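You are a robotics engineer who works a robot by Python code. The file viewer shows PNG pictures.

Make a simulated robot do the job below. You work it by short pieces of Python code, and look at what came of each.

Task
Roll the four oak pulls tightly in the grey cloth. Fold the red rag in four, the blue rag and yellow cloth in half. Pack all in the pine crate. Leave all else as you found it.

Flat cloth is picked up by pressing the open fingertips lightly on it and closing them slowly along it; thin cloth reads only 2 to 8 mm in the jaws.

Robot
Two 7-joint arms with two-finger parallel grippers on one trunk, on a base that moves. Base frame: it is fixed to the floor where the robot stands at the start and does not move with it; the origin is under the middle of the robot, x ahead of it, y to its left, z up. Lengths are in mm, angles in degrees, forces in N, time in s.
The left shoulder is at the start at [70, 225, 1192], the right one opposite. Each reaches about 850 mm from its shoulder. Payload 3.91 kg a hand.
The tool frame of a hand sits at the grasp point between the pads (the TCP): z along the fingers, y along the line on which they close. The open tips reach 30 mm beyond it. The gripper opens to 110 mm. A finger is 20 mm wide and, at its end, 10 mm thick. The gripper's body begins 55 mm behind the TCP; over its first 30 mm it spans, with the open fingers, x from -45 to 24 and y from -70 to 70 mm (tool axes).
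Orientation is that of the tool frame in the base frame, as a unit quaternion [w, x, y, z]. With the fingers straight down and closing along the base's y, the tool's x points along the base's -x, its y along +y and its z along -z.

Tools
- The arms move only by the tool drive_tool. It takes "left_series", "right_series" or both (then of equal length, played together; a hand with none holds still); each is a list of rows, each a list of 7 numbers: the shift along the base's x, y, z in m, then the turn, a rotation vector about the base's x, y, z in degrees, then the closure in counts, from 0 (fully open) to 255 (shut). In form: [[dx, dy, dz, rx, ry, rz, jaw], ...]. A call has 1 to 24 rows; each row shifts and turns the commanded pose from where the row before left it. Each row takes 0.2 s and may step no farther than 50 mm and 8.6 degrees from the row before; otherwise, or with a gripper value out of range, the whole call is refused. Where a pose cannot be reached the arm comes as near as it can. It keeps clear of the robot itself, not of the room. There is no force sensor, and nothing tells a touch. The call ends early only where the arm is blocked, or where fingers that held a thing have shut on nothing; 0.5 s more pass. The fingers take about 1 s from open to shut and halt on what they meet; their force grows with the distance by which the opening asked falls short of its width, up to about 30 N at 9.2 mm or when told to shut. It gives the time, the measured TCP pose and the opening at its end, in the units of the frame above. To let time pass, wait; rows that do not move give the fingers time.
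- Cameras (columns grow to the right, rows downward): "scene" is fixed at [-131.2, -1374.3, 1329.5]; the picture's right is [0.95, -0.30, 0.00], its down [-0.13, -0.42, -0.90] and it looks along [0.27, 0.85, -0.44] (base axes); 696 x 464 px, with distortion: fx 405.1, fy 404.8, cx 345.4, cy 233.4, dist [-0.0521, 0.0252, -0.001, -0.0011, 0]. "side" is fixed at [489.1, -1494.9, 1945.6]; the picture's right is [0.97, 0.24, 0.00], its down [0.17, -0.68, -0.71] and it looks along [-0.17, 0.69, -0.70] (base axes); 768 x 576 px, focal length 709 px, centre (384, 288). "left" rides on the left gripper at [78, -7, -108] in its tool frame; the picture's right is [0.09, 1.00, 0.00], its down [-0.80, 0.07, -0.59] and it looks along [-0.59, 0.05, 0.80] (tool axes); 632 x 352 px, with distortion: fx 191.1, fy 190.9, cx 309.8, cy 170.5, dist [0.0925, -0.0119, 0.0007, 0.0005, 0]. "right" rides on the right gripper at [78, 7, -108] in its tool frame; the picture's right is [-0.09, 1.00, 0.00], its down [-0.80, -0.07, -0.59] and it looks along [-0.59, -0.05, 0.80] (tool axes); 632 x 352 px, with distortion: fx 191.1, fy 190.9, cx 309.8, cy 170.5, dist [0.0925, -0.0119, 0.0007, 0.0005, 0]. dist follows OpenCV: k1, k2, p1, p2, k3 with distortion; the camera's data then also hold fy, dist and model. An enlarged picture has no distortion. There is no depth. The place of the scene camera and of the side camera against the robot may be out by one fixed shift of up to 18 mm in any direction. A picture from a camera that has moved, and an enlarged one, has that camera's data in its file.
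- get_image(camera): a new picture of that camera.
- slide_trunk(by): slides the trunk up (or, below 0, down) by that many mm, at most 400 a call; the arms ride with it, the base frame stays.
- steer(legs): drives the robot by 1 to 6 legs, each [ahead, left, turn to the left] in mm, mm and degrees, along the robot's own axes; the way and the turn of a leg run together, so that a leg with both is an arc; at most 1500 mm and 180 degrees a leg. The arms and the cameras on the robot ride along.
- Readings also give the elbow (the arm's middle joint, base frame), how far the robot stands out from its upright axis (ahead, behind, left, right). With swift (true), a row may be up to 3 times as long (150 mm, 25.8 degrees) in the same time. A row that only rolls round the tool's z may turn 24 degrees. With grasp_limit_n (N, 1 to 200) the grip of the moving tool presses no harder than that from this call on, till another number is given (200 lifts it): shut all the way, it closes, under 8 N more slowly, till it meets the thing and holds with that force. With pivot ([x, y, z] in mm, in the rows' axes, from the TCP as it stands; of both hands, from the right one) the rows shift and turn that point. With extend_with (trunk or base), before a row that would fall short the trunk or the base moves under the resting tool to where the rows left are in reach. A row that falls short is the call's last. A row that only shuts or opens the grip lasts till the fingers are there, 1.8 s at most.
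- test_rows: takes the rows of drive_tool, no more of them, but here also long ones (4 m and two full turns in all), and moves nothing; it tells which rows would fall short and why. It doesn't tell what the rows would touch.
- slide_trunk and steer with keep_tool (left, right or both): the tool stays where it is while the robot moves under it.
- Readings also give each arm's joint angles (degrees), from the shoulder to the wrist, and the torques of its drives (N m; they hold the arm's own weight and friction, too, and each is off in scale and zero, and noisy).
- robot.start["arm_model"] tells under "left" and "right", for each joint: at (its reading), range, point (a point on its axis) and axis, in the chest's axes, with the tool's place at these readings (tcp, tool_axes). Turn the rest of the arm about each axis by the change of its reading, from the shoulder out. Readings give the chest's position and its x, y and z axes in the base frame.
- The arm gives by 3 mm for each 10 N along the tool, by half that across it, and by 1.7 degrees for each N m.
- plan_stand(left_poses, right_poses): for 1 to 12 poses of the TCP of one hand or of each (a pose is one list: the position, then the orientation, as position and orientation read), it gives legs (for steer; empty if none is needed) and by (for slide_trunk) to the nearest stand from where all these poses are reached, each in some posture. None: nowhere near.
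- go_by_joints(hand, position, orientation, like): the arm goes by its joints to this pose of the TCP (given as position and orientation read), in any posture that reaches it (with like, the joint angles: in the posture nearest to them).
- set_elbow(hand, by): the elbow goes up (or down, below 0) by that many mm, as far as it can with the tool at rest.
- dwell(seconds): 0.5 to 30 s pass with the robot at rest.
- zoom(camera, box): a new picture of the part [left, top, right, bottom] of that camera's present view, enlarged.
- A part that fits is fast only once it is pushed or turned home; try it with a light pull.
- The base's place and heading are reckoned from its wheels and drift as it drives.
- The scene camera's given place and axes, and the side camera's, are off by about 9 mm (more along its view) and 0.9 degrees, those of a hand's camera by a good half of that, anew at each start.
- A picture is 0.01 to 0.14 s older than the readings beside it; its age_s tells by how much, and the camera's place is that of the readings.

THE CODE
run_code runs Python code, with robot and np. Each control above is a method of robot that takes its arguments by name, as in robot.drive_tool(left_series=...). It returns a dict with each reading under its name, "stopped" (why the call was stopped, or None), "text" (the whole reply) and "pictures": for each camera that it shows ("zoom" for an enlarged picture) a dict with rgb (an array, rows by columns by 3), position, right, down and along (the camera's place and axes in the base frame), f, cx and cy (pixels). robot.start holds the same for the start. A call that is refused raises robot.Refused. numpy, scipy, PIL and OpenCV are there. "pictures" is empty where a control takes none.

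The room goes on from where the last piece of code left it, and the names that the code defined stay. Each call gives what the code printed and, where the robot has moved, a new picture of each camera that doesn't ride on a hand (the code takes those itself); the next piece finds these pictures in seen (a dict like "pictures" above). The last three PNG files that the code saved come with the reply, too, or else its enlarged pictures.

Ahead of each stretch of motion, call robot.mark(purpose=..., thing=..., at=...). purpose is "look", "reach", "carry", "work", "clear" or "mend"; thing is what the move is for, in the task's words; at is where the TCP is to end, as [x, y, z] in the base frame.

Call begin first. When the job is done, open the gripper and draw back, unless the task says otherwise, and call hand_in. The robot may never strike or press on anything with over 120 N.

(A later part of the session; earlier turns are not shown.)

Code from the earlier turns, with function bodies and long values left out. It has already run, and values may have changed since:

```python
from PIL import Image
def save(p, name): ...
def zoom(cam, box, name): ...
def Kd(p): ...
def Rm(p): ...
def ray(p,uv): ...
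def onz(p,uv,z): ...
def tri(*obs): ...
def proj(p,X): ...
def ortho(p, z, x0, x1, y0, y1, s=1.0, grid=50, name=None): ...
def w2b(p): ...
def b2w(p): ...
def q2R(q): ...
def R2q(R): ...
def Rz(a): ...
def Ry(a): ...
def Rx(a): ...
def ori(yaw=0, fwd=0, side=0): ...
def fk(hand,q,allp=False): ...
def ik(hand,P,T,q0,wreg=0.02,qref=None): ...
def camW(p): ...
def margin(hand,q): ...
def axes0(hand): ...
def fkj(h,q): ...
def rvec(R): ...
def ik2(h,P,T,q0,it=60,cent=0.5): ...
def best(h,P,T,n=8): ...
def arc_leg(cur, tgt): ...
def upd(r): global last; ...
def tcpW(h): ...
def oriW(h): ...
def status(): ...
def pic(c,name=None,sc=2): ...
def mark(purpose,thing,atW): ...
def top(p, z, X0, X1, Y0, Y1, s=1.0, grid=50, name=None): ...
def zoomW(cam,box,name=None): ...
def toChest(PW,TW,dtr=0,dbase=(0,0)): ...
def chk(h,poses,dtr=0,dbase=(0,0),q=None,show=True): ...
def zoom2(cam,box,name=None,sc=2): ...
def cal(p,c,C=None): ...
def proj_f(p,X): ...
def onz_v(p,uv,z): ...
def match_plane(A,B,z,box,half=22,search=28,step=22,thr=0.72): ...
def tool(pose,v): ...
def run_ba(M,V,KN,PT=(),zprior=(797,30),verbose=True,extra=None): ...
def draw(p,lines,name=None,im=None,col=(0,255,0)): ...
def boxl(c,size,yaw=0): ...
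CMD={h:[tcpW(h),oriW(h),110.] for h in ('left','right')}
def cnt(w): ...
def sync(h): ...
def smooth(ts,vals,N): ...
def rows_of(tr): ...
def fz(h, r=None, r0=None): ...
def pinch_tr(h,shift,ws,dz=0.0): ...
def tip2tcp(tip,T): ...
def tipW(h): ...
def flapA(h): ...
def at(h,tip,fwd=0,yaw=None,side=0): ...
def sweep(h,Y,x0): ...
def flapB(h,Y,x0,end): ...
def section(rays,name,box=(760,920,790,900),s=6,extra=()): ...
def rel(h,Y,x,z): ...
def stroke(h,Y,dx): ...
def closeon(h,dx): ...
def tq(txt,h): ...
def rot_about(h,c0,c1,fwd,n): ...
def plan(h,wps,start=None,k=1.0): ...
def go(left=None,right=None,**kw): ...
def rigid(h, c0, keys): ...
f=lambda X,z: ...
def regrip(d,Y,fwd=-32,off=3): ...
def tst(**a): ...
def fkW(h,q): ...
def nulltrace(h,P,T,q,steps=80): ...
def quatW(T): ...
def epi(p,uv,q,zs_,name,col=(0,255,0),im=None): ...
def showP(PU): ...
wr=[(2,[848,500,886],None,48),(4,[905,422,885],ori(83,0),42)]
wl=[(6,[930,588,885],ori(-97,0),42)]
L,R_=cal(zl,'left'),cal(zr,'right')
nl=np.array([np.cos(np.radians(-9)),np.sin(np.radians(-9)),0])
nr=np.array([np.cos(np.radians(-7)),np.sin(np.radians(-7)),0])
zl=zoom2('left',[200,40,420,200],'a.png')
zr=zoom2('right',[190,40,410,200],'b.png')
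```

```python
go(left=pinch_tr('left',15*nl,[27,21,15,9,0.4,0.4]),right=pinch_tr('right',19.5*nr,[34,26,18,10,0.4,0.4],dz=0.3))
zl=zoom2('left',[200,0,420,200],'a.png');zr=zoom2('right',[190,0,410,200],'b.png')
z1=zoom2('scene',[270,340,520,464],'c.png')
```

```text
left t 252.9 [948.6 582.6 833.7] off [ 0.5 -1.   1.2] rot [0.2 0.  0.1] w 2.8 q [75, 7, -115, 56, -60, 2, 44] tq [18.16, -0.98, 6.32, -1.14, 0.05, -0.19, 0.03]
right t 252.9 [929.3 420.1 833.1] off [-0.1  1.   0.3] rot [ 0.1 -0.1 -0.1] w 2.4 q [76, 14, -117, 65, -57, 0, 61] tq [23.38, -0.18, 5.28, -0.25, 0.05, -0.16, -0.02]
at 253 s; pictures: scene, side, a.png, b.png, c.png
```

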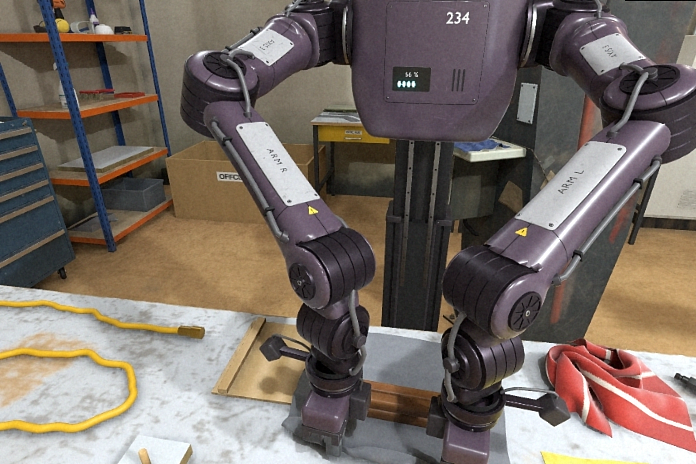

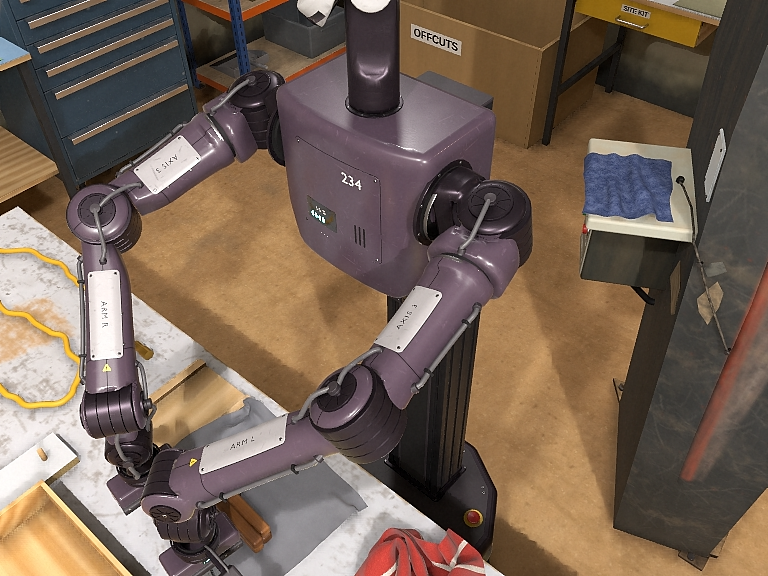

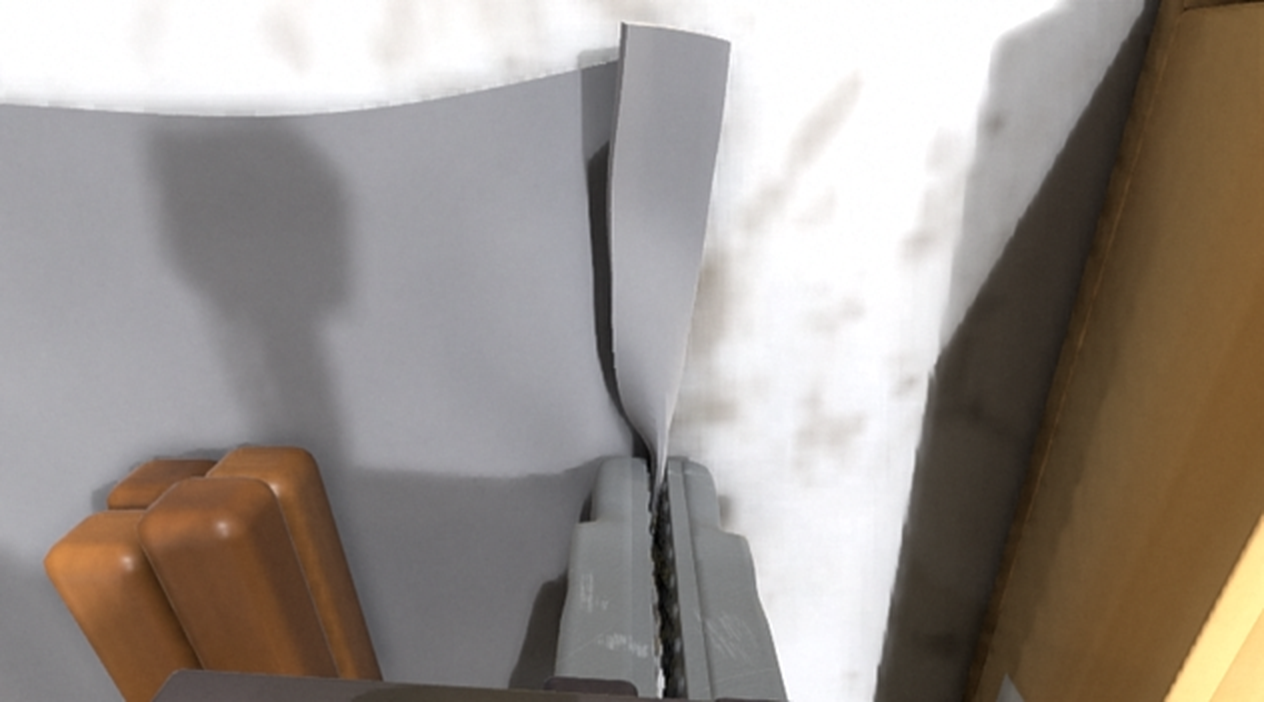

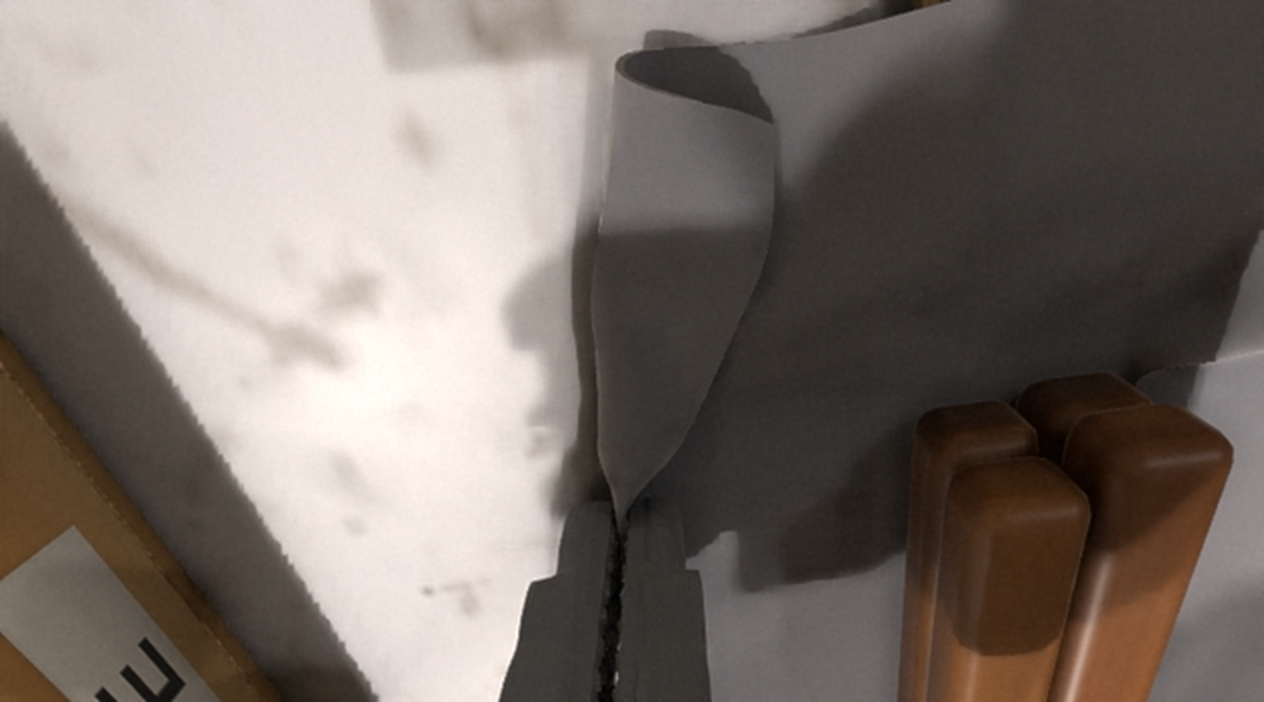

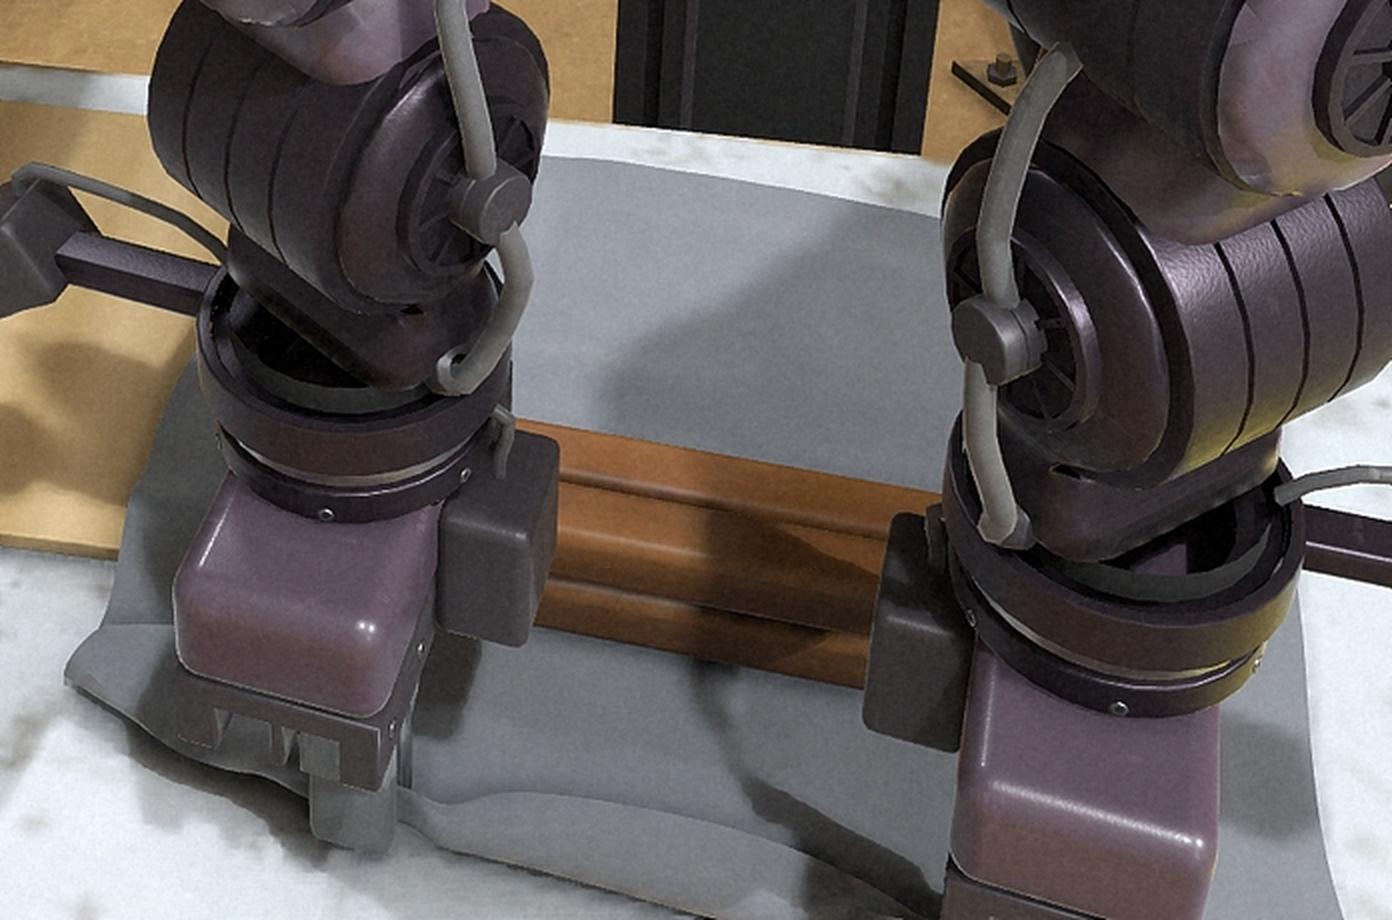

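```python
def stroke(h,n,d_inner,w1,N=4,dz=0.0):
    P,T,w0=CMD[h];w0m=max(w0,3);tr=[(P.copy(),T,w0)]
    for i in range(1,N+1):
        f=i/N;w=w0m+(w1-w0m)*f;tr.append((P+n*((w-w0m)/2+d_inner*f)+[0,0,dz*min(1,2*f)],T,w))
    return {'tr':tr}
mark('work','grey cloth',[970,581,832])
go(left=stroke('left',nl,9,27),right=stroke('right',nr,10,27))
zl=zoom2('left',[200,0,420,200],'a.png');zr=zoom2('right',[190,0,410,200],'b.png')
z1=zoom2('scene',[270,340,520,464],'c.png')
```

```text
left t 254.6 [968.9 578.9 833. ] off [ 0.1 -1.4  0.5] rot [ 0.3 -0.2  0.1] w 27.2 q [74, 4, -116, 48, -60, 5, 41] tq [20.06, -0.26, 6.63, -0.82, -0.1, -0.1, 0.06]
right t 254.6 [950.8 416.4 832. ] off [-0.4 -0.1 -0.8] rot [ 0.2  0.  -0.1] w 27.6 q [77, 11, -119, 59, -56, 4, 59] tq [25.83, -0.37, 5.37, -0.81, 0.09, 0.13, 0.02]
at 255 s; pictures: scene, side, a.png, b.png, c.png
```

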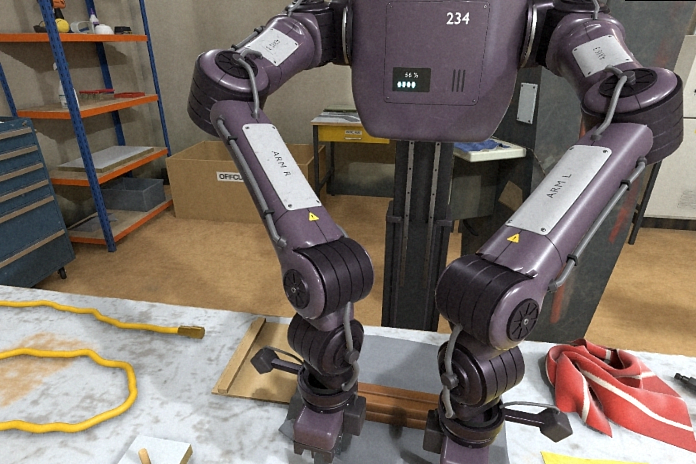

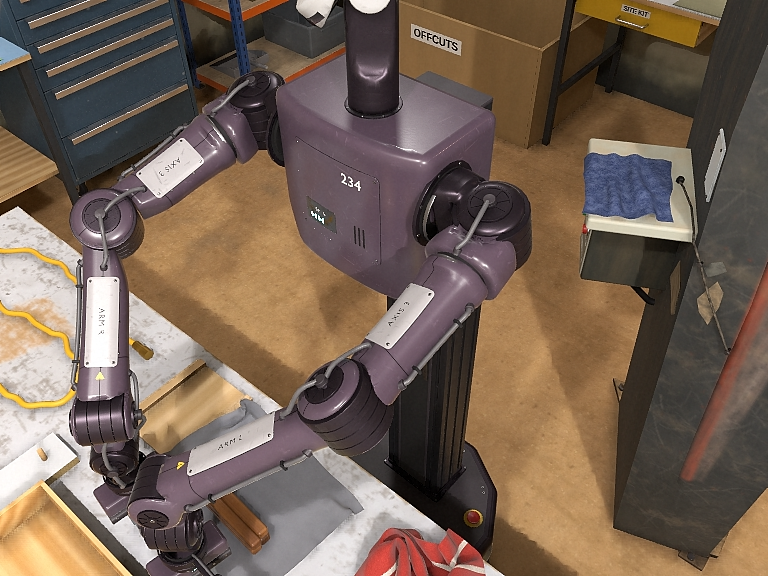

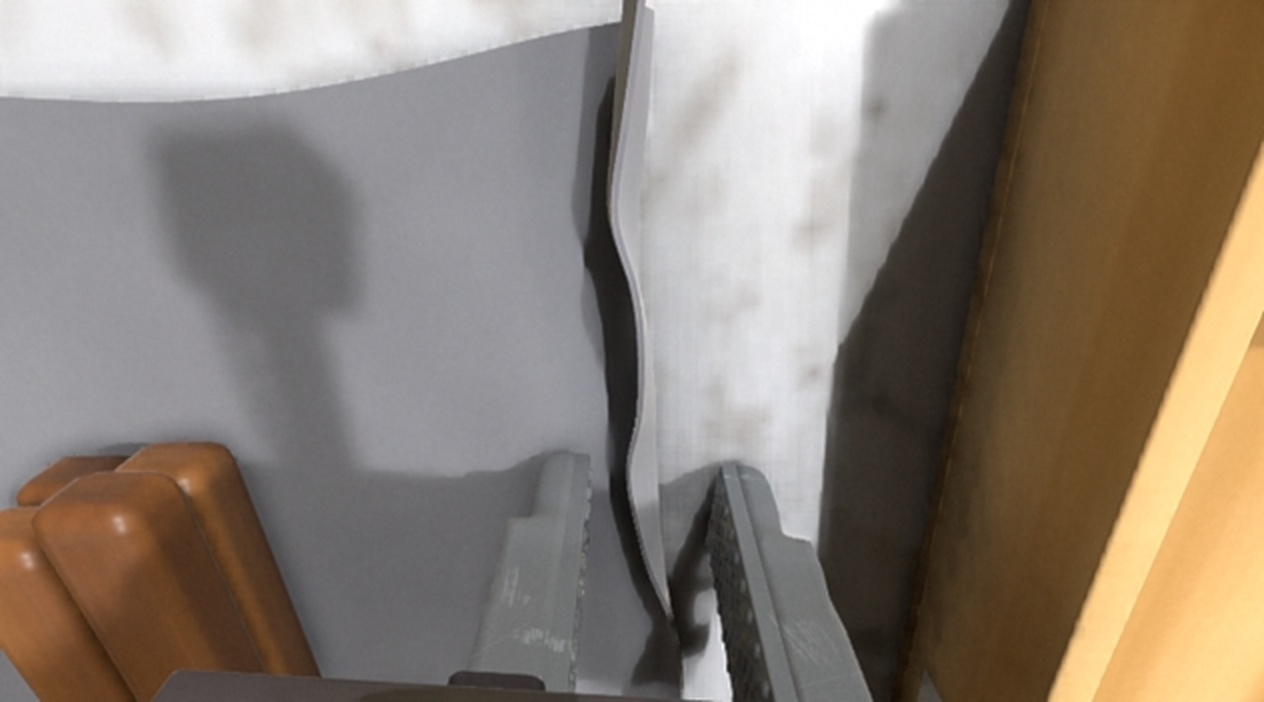

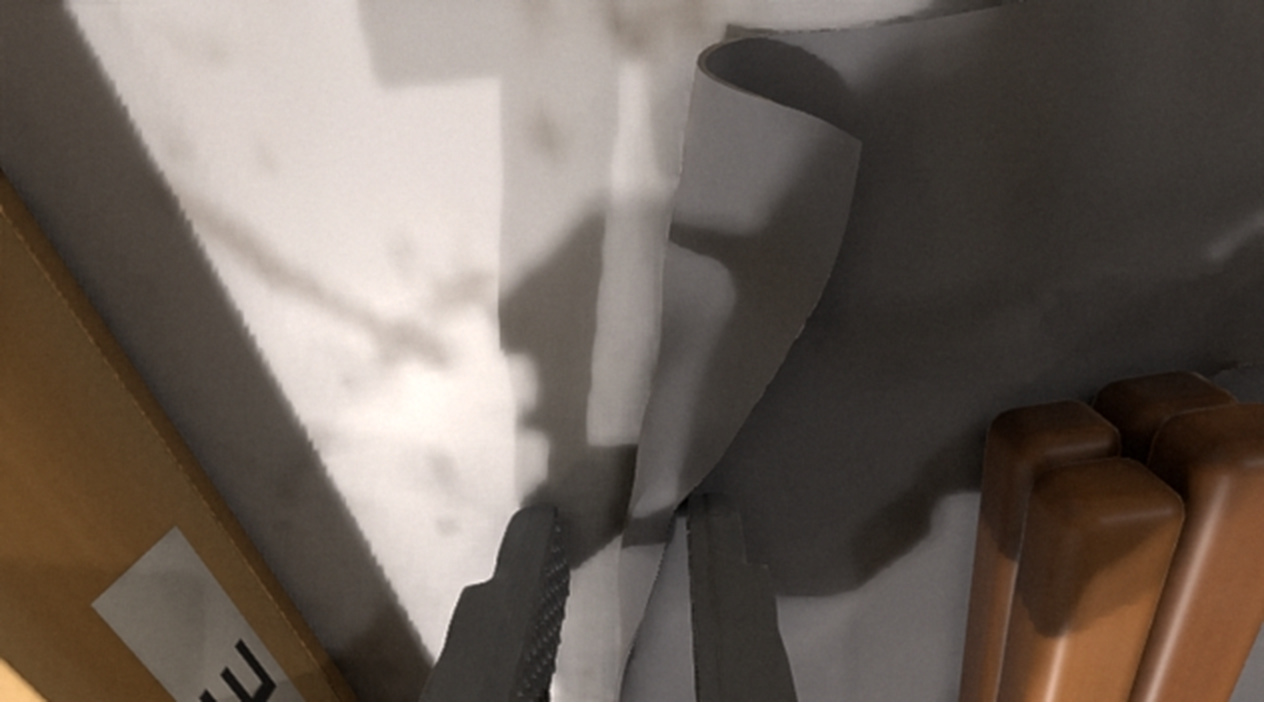

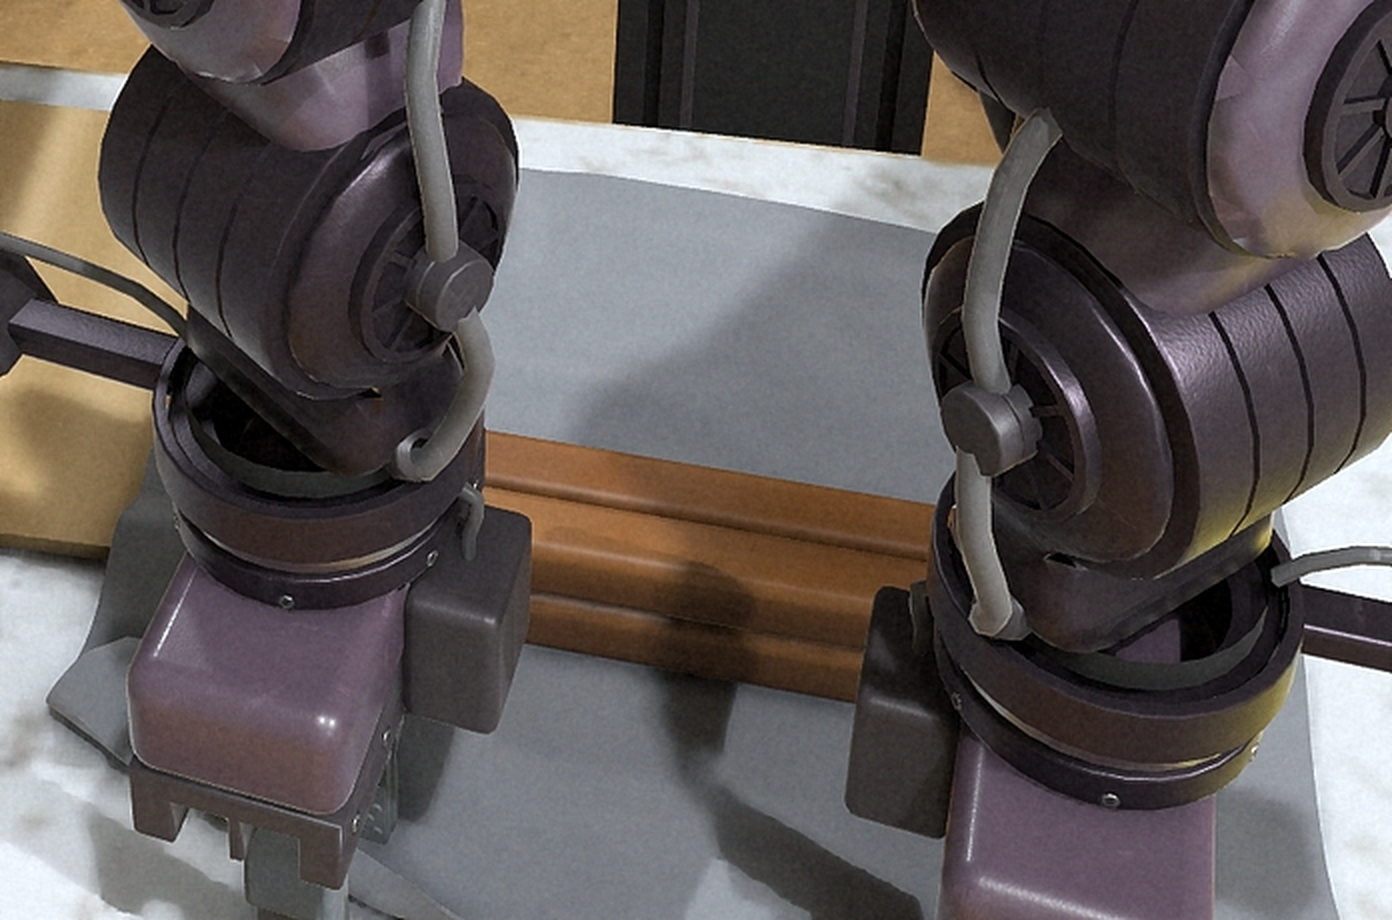

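```python
go(left=pinch_tr('left',-3*nl,[20,13,6,0.4,0.4],dz=0.7),right=pinch_tr('right',-8*nr,[20,13,6,0.4,0.4],dz=0.5))
zl=zoom2('left',[200,0,420,200],'a.png');zr=zoom2('right',[190,0,410,200],'b.png')
L,R_=cal(zl,'left'),cal(zr,'right')
c=top(cal(pic('left'),'left'),841,800,1000,520,700,s=4,grid=25)
d=top(cal(pic('right'),'right'),841,800,1000,320,500,s=4,grid=25)
Image.fromarray(np.hstack([c,d])).save('c.png')
```

```text
left t 256.3 [966.3 580.1 835.1] off [ 0.4 -0.7  1.9] rot [0.3 0.  0.1] w 2.0 q [74, 4, -115, 49, -60, 4, 41] tq [17.82, -1.51, 5.81, -1.44, 0.02, -0.06, 0.07]
right t 256.3 [942.4 418.1 833.8] off [-0.9  0.7  0.5] rot [-0.2  0.1 -0. ] w 2.0 q [77, 11, -119, 61, -57, 3, 60] tq [23.39, 0.61, 5.03, -0.19, -0.18, -0.01, 0.03]
at 256 s; pictures: scene, side, a.png, b.png, c.png
```

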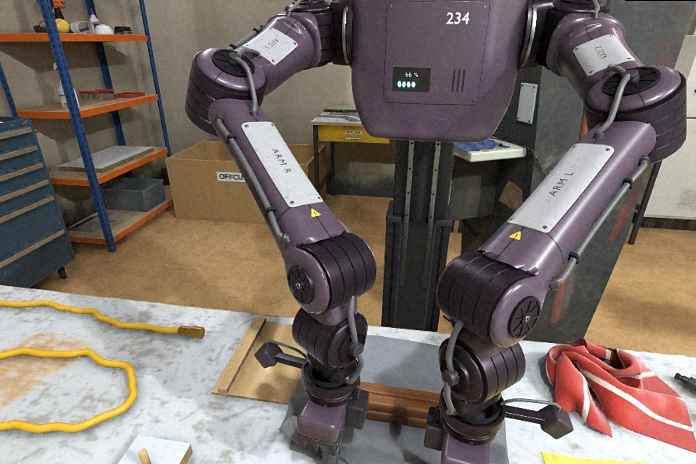

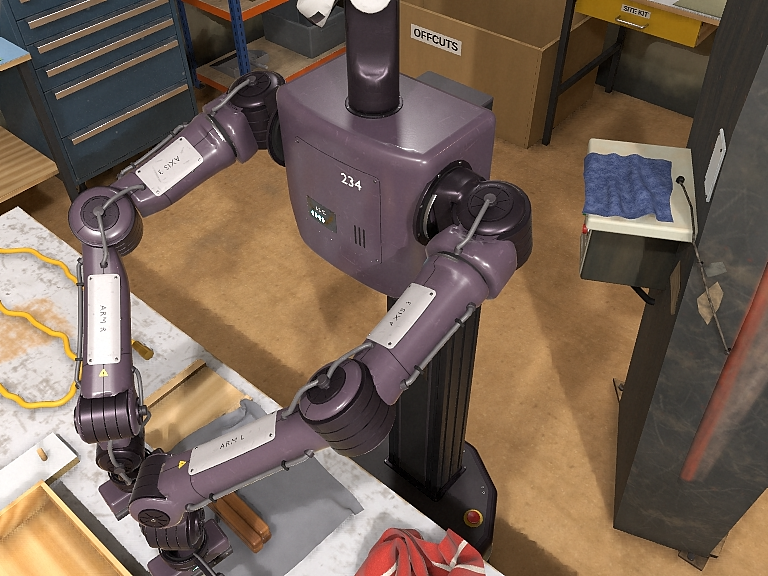

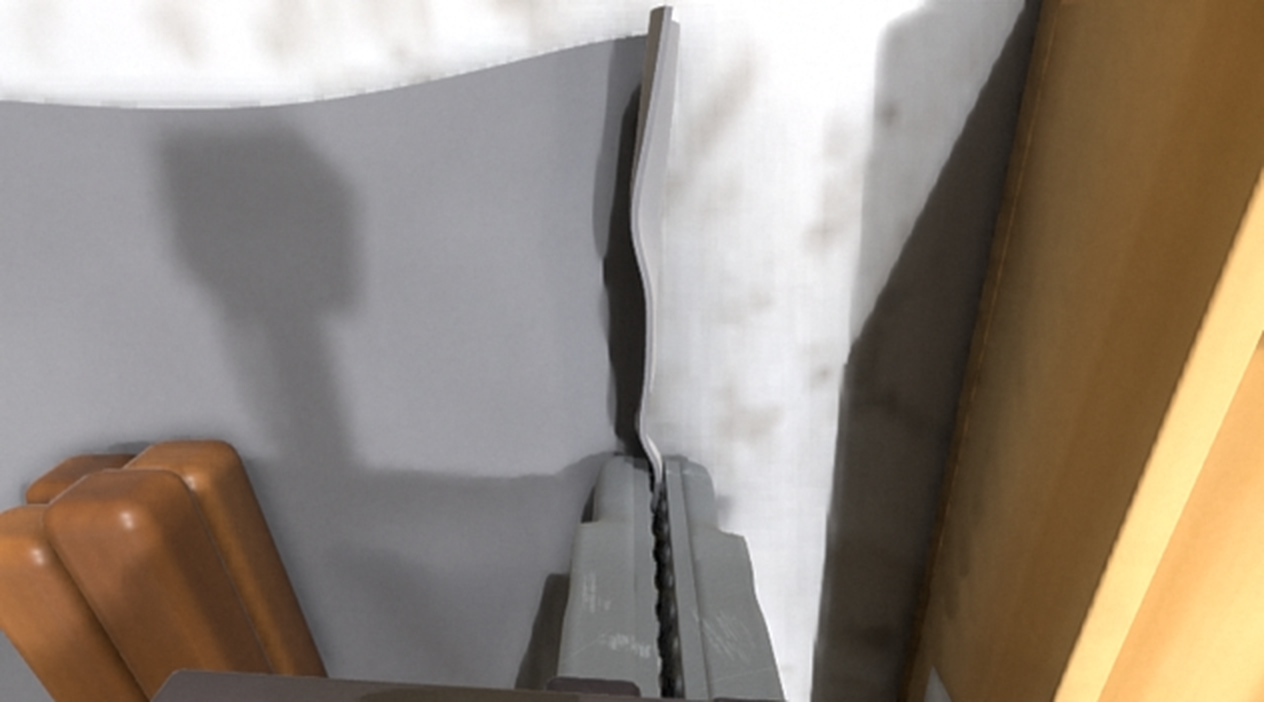

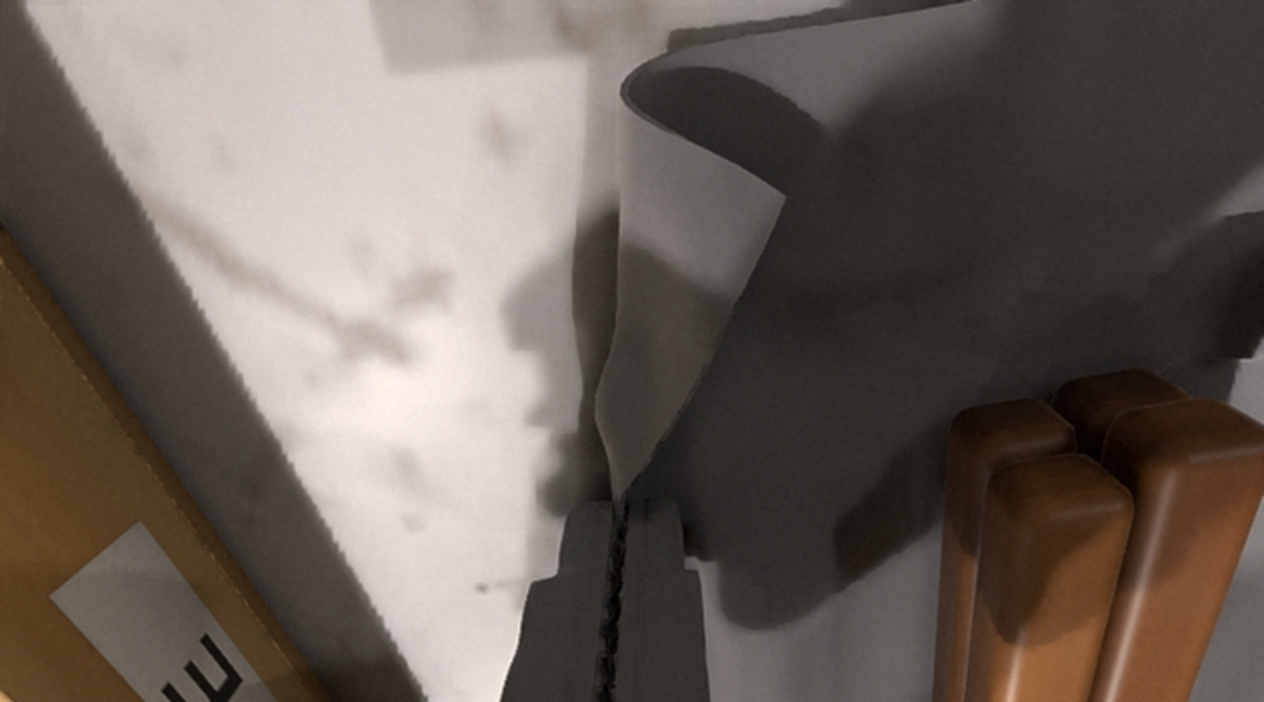

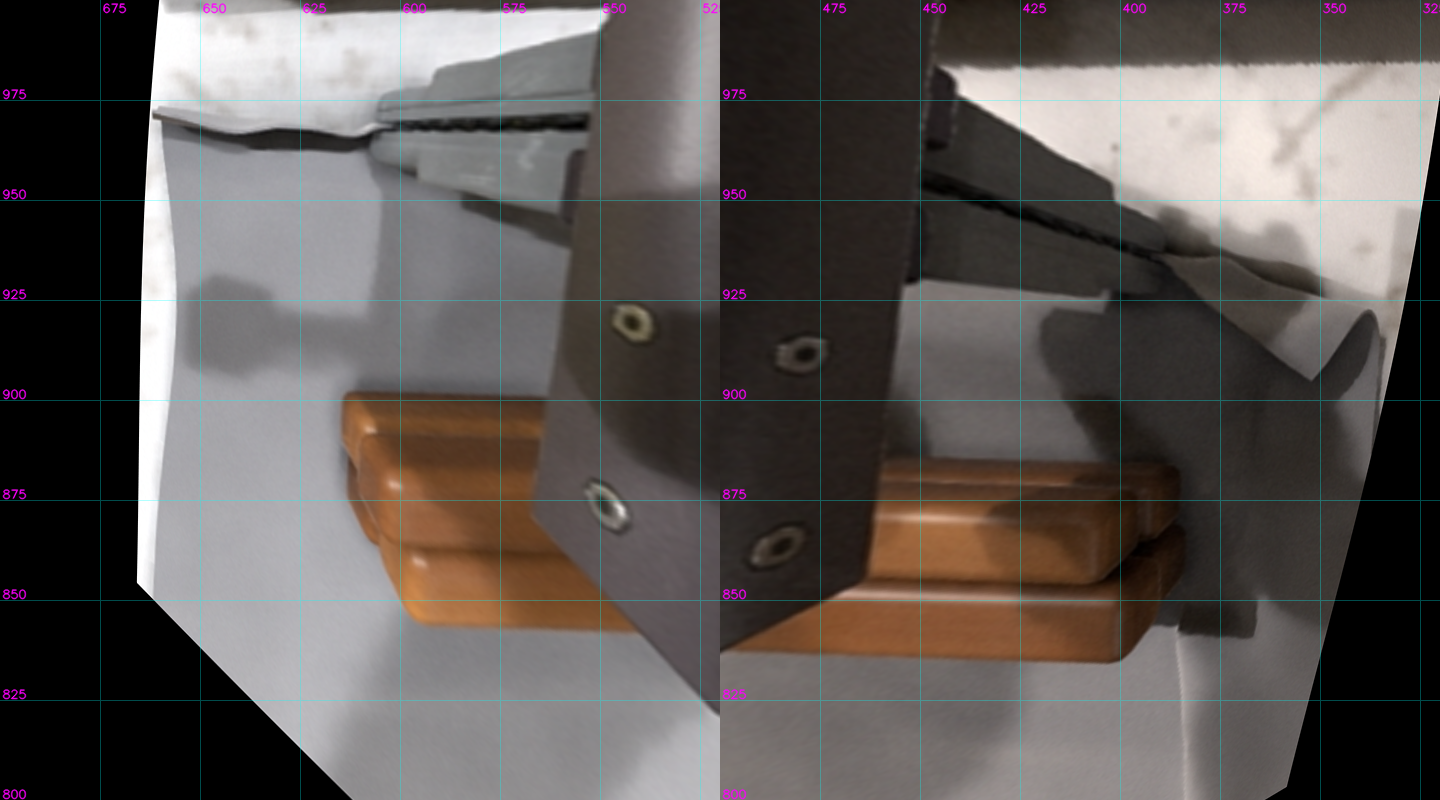

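```python
Tl,Tr=ori(-93,0),ori(87,0)
wl=[(2,[940,582,882],None,0.4),(2,[890,584,906],Tl,0.4),(2,[855,585,896],None,0.4),(2,[841.5,586,877],None,0.4)]
wr=[(2,[920,420,872],None,0.4),(2,[880,422,892],Tr,0.4),(2,[856,423,887],None,0.4),(2,[847,423.5,877],None,0.4)]
mark('work','grey cloth',[841.5,586,877])
go(left=wl,right=wr)
zl=zoom2('left',[200,0,420,200],'a.png');zr=zoom2('right',[190,0,410,200],'b.png')
z1=zoom2('scene',[270,320,520,464],'c.png')
```

```text
left t 258.9 [841.4 584.6 877.8] off [-0.1 -1.4  0.8] rot [0.2 0.  0.3] w 1.6 q [78, 22, -111, 91, -65, -12, 67] tq [15.35, -0.42, 8.89, 0.99, -0.03, -0.04, 0.18]
right t 258.9 [846.8 423.6 876.8] off [-0.2  0.1 -0.2] rot [-0.2 -0.   0. ] w 2.0 q [82, 23, -116, 92, -61, -9, 71] tq [21.19, -0.03, 6.56, 1.1, 0.09, -0.05, -0.1]
at 259 s; pictures: scene, side, a.png, b.png, c.png
```

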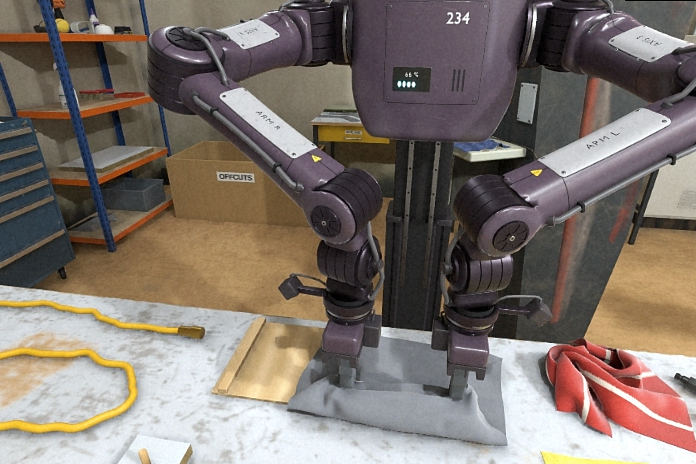

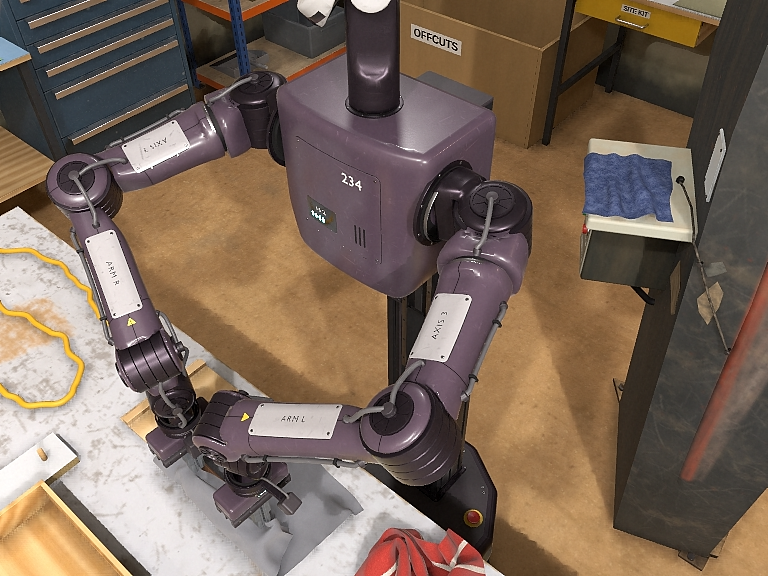

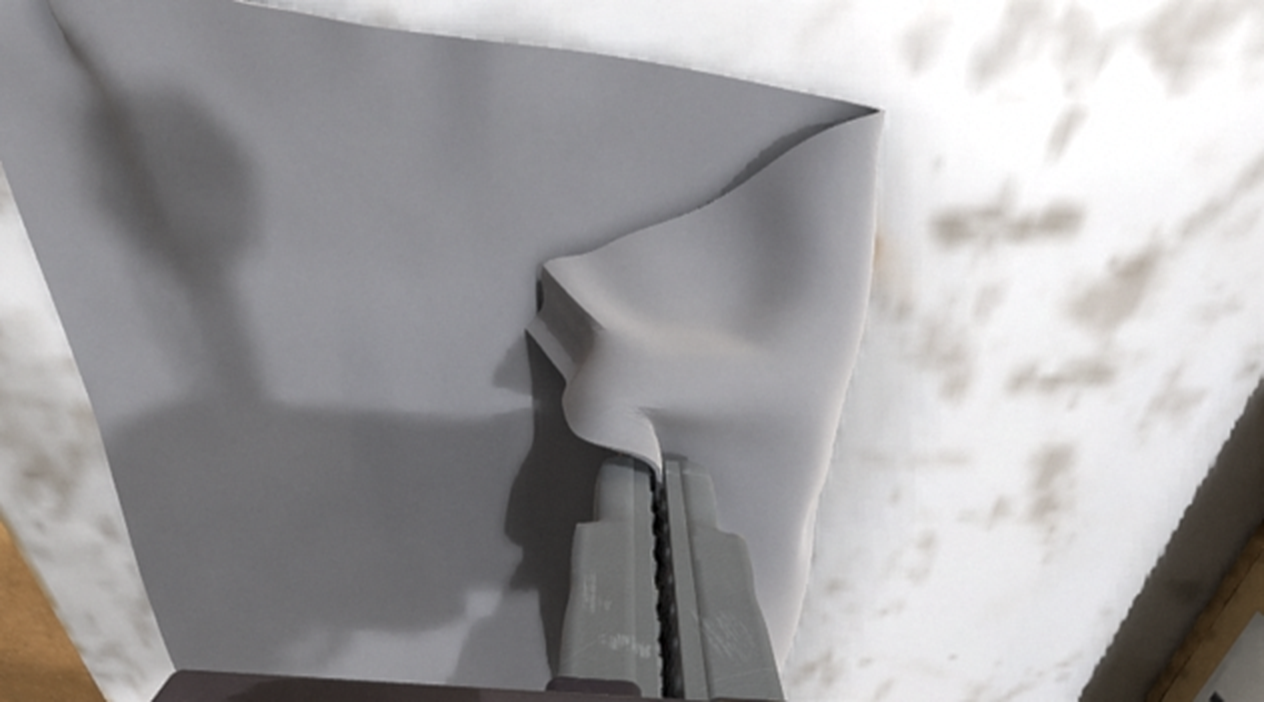

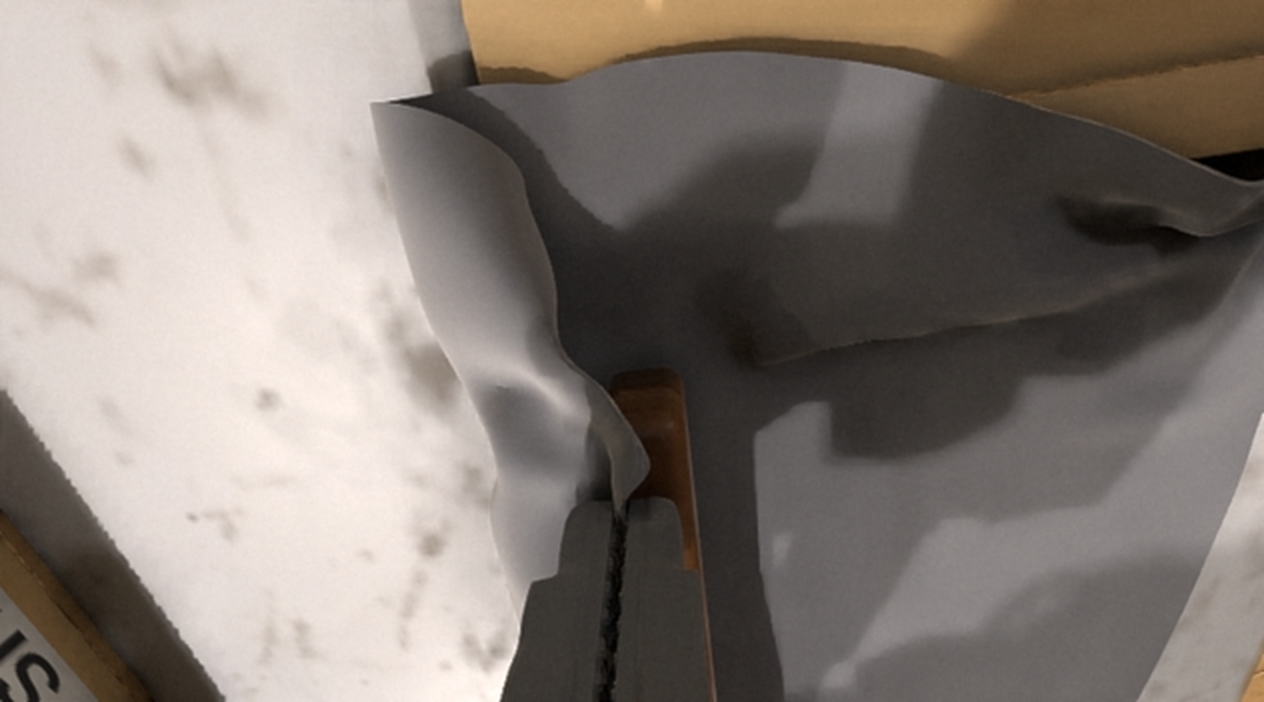

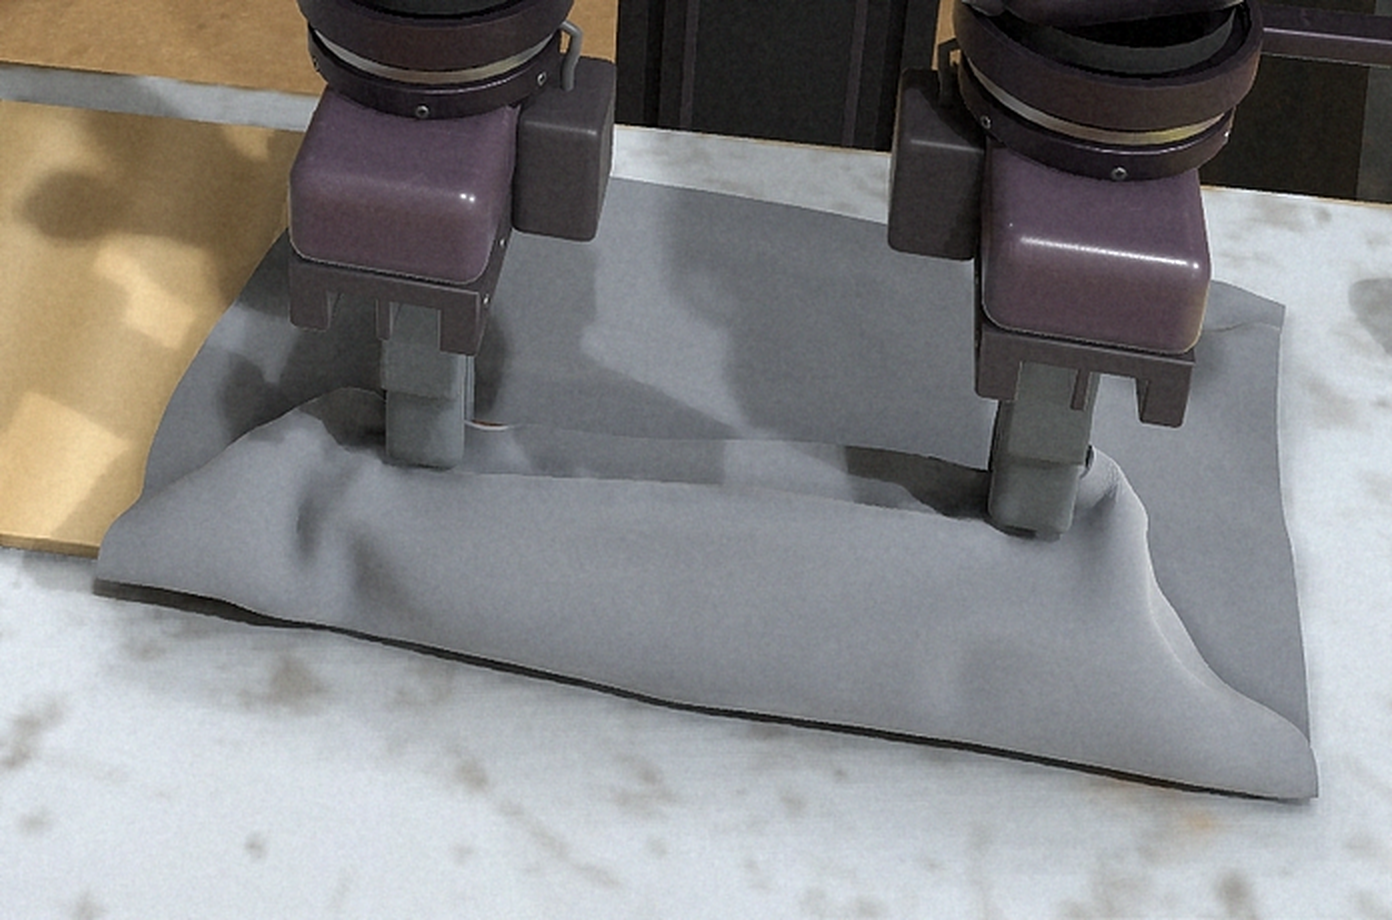

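```python
wl=[(1,[837.5,586,876],None,0.4),(2,[831,586,876],None,15),(2,[812,587,877],None,18),(5,[697,587,868],ori(-96,0),24)]
wr=[(1,[842.5,423.7,876],None,0.4),(2,[835,424,876],None,15),(2,[812,425,877],None,18),(5,[688,432,868],ori(88,0),24)]
go(left=wl,right=wr)
pl=pic('left');pr=pic('right')
zl=zoom2('left',[200,0,440,200]);zr=zoom2('right',[170,0,410,200])
c=top(cal(zl,'left'),802,640,780,540,700,s=4.5,grid=10)
d=top(cal(zr,'right'),802,640,780,340,500,s=4.5,grid=10)
Image.fromarray(np.hstack([c,d])).save('a.png')
Image.fromarray(np.vstack([pl['rgb'],pr['rgb']])).resize((1264,1408),Image.LANCZOS).save('b.png')
z1=zoom2('scene',[270,320,520,464],'c.png')
```

```text
left t 261.7 [697.3 585.9 868.2] off [ 0.3 -1.1  0.2] rot [0.1 0.  0.1] w 24.4 q [73, 24, -116, 114, -65, -28, 81] tq [12.84, -0.66, 7.76, 3.48, 0.05, 0.0, 0.07]
right t 261.7 [687.2 431.7 867.3] off [-0.8 -0.3 -0.7] rot [ 0.  -0.2 -0. ] w 24.4 q [75, 25, -120, 116, -62, -28, 89] tq [17.12, 0.41, 5.81, 5.1, -0.06, -0.06, -0.04]
at 262 s; pictures: scene, side, a.png, b.png, c.png
```

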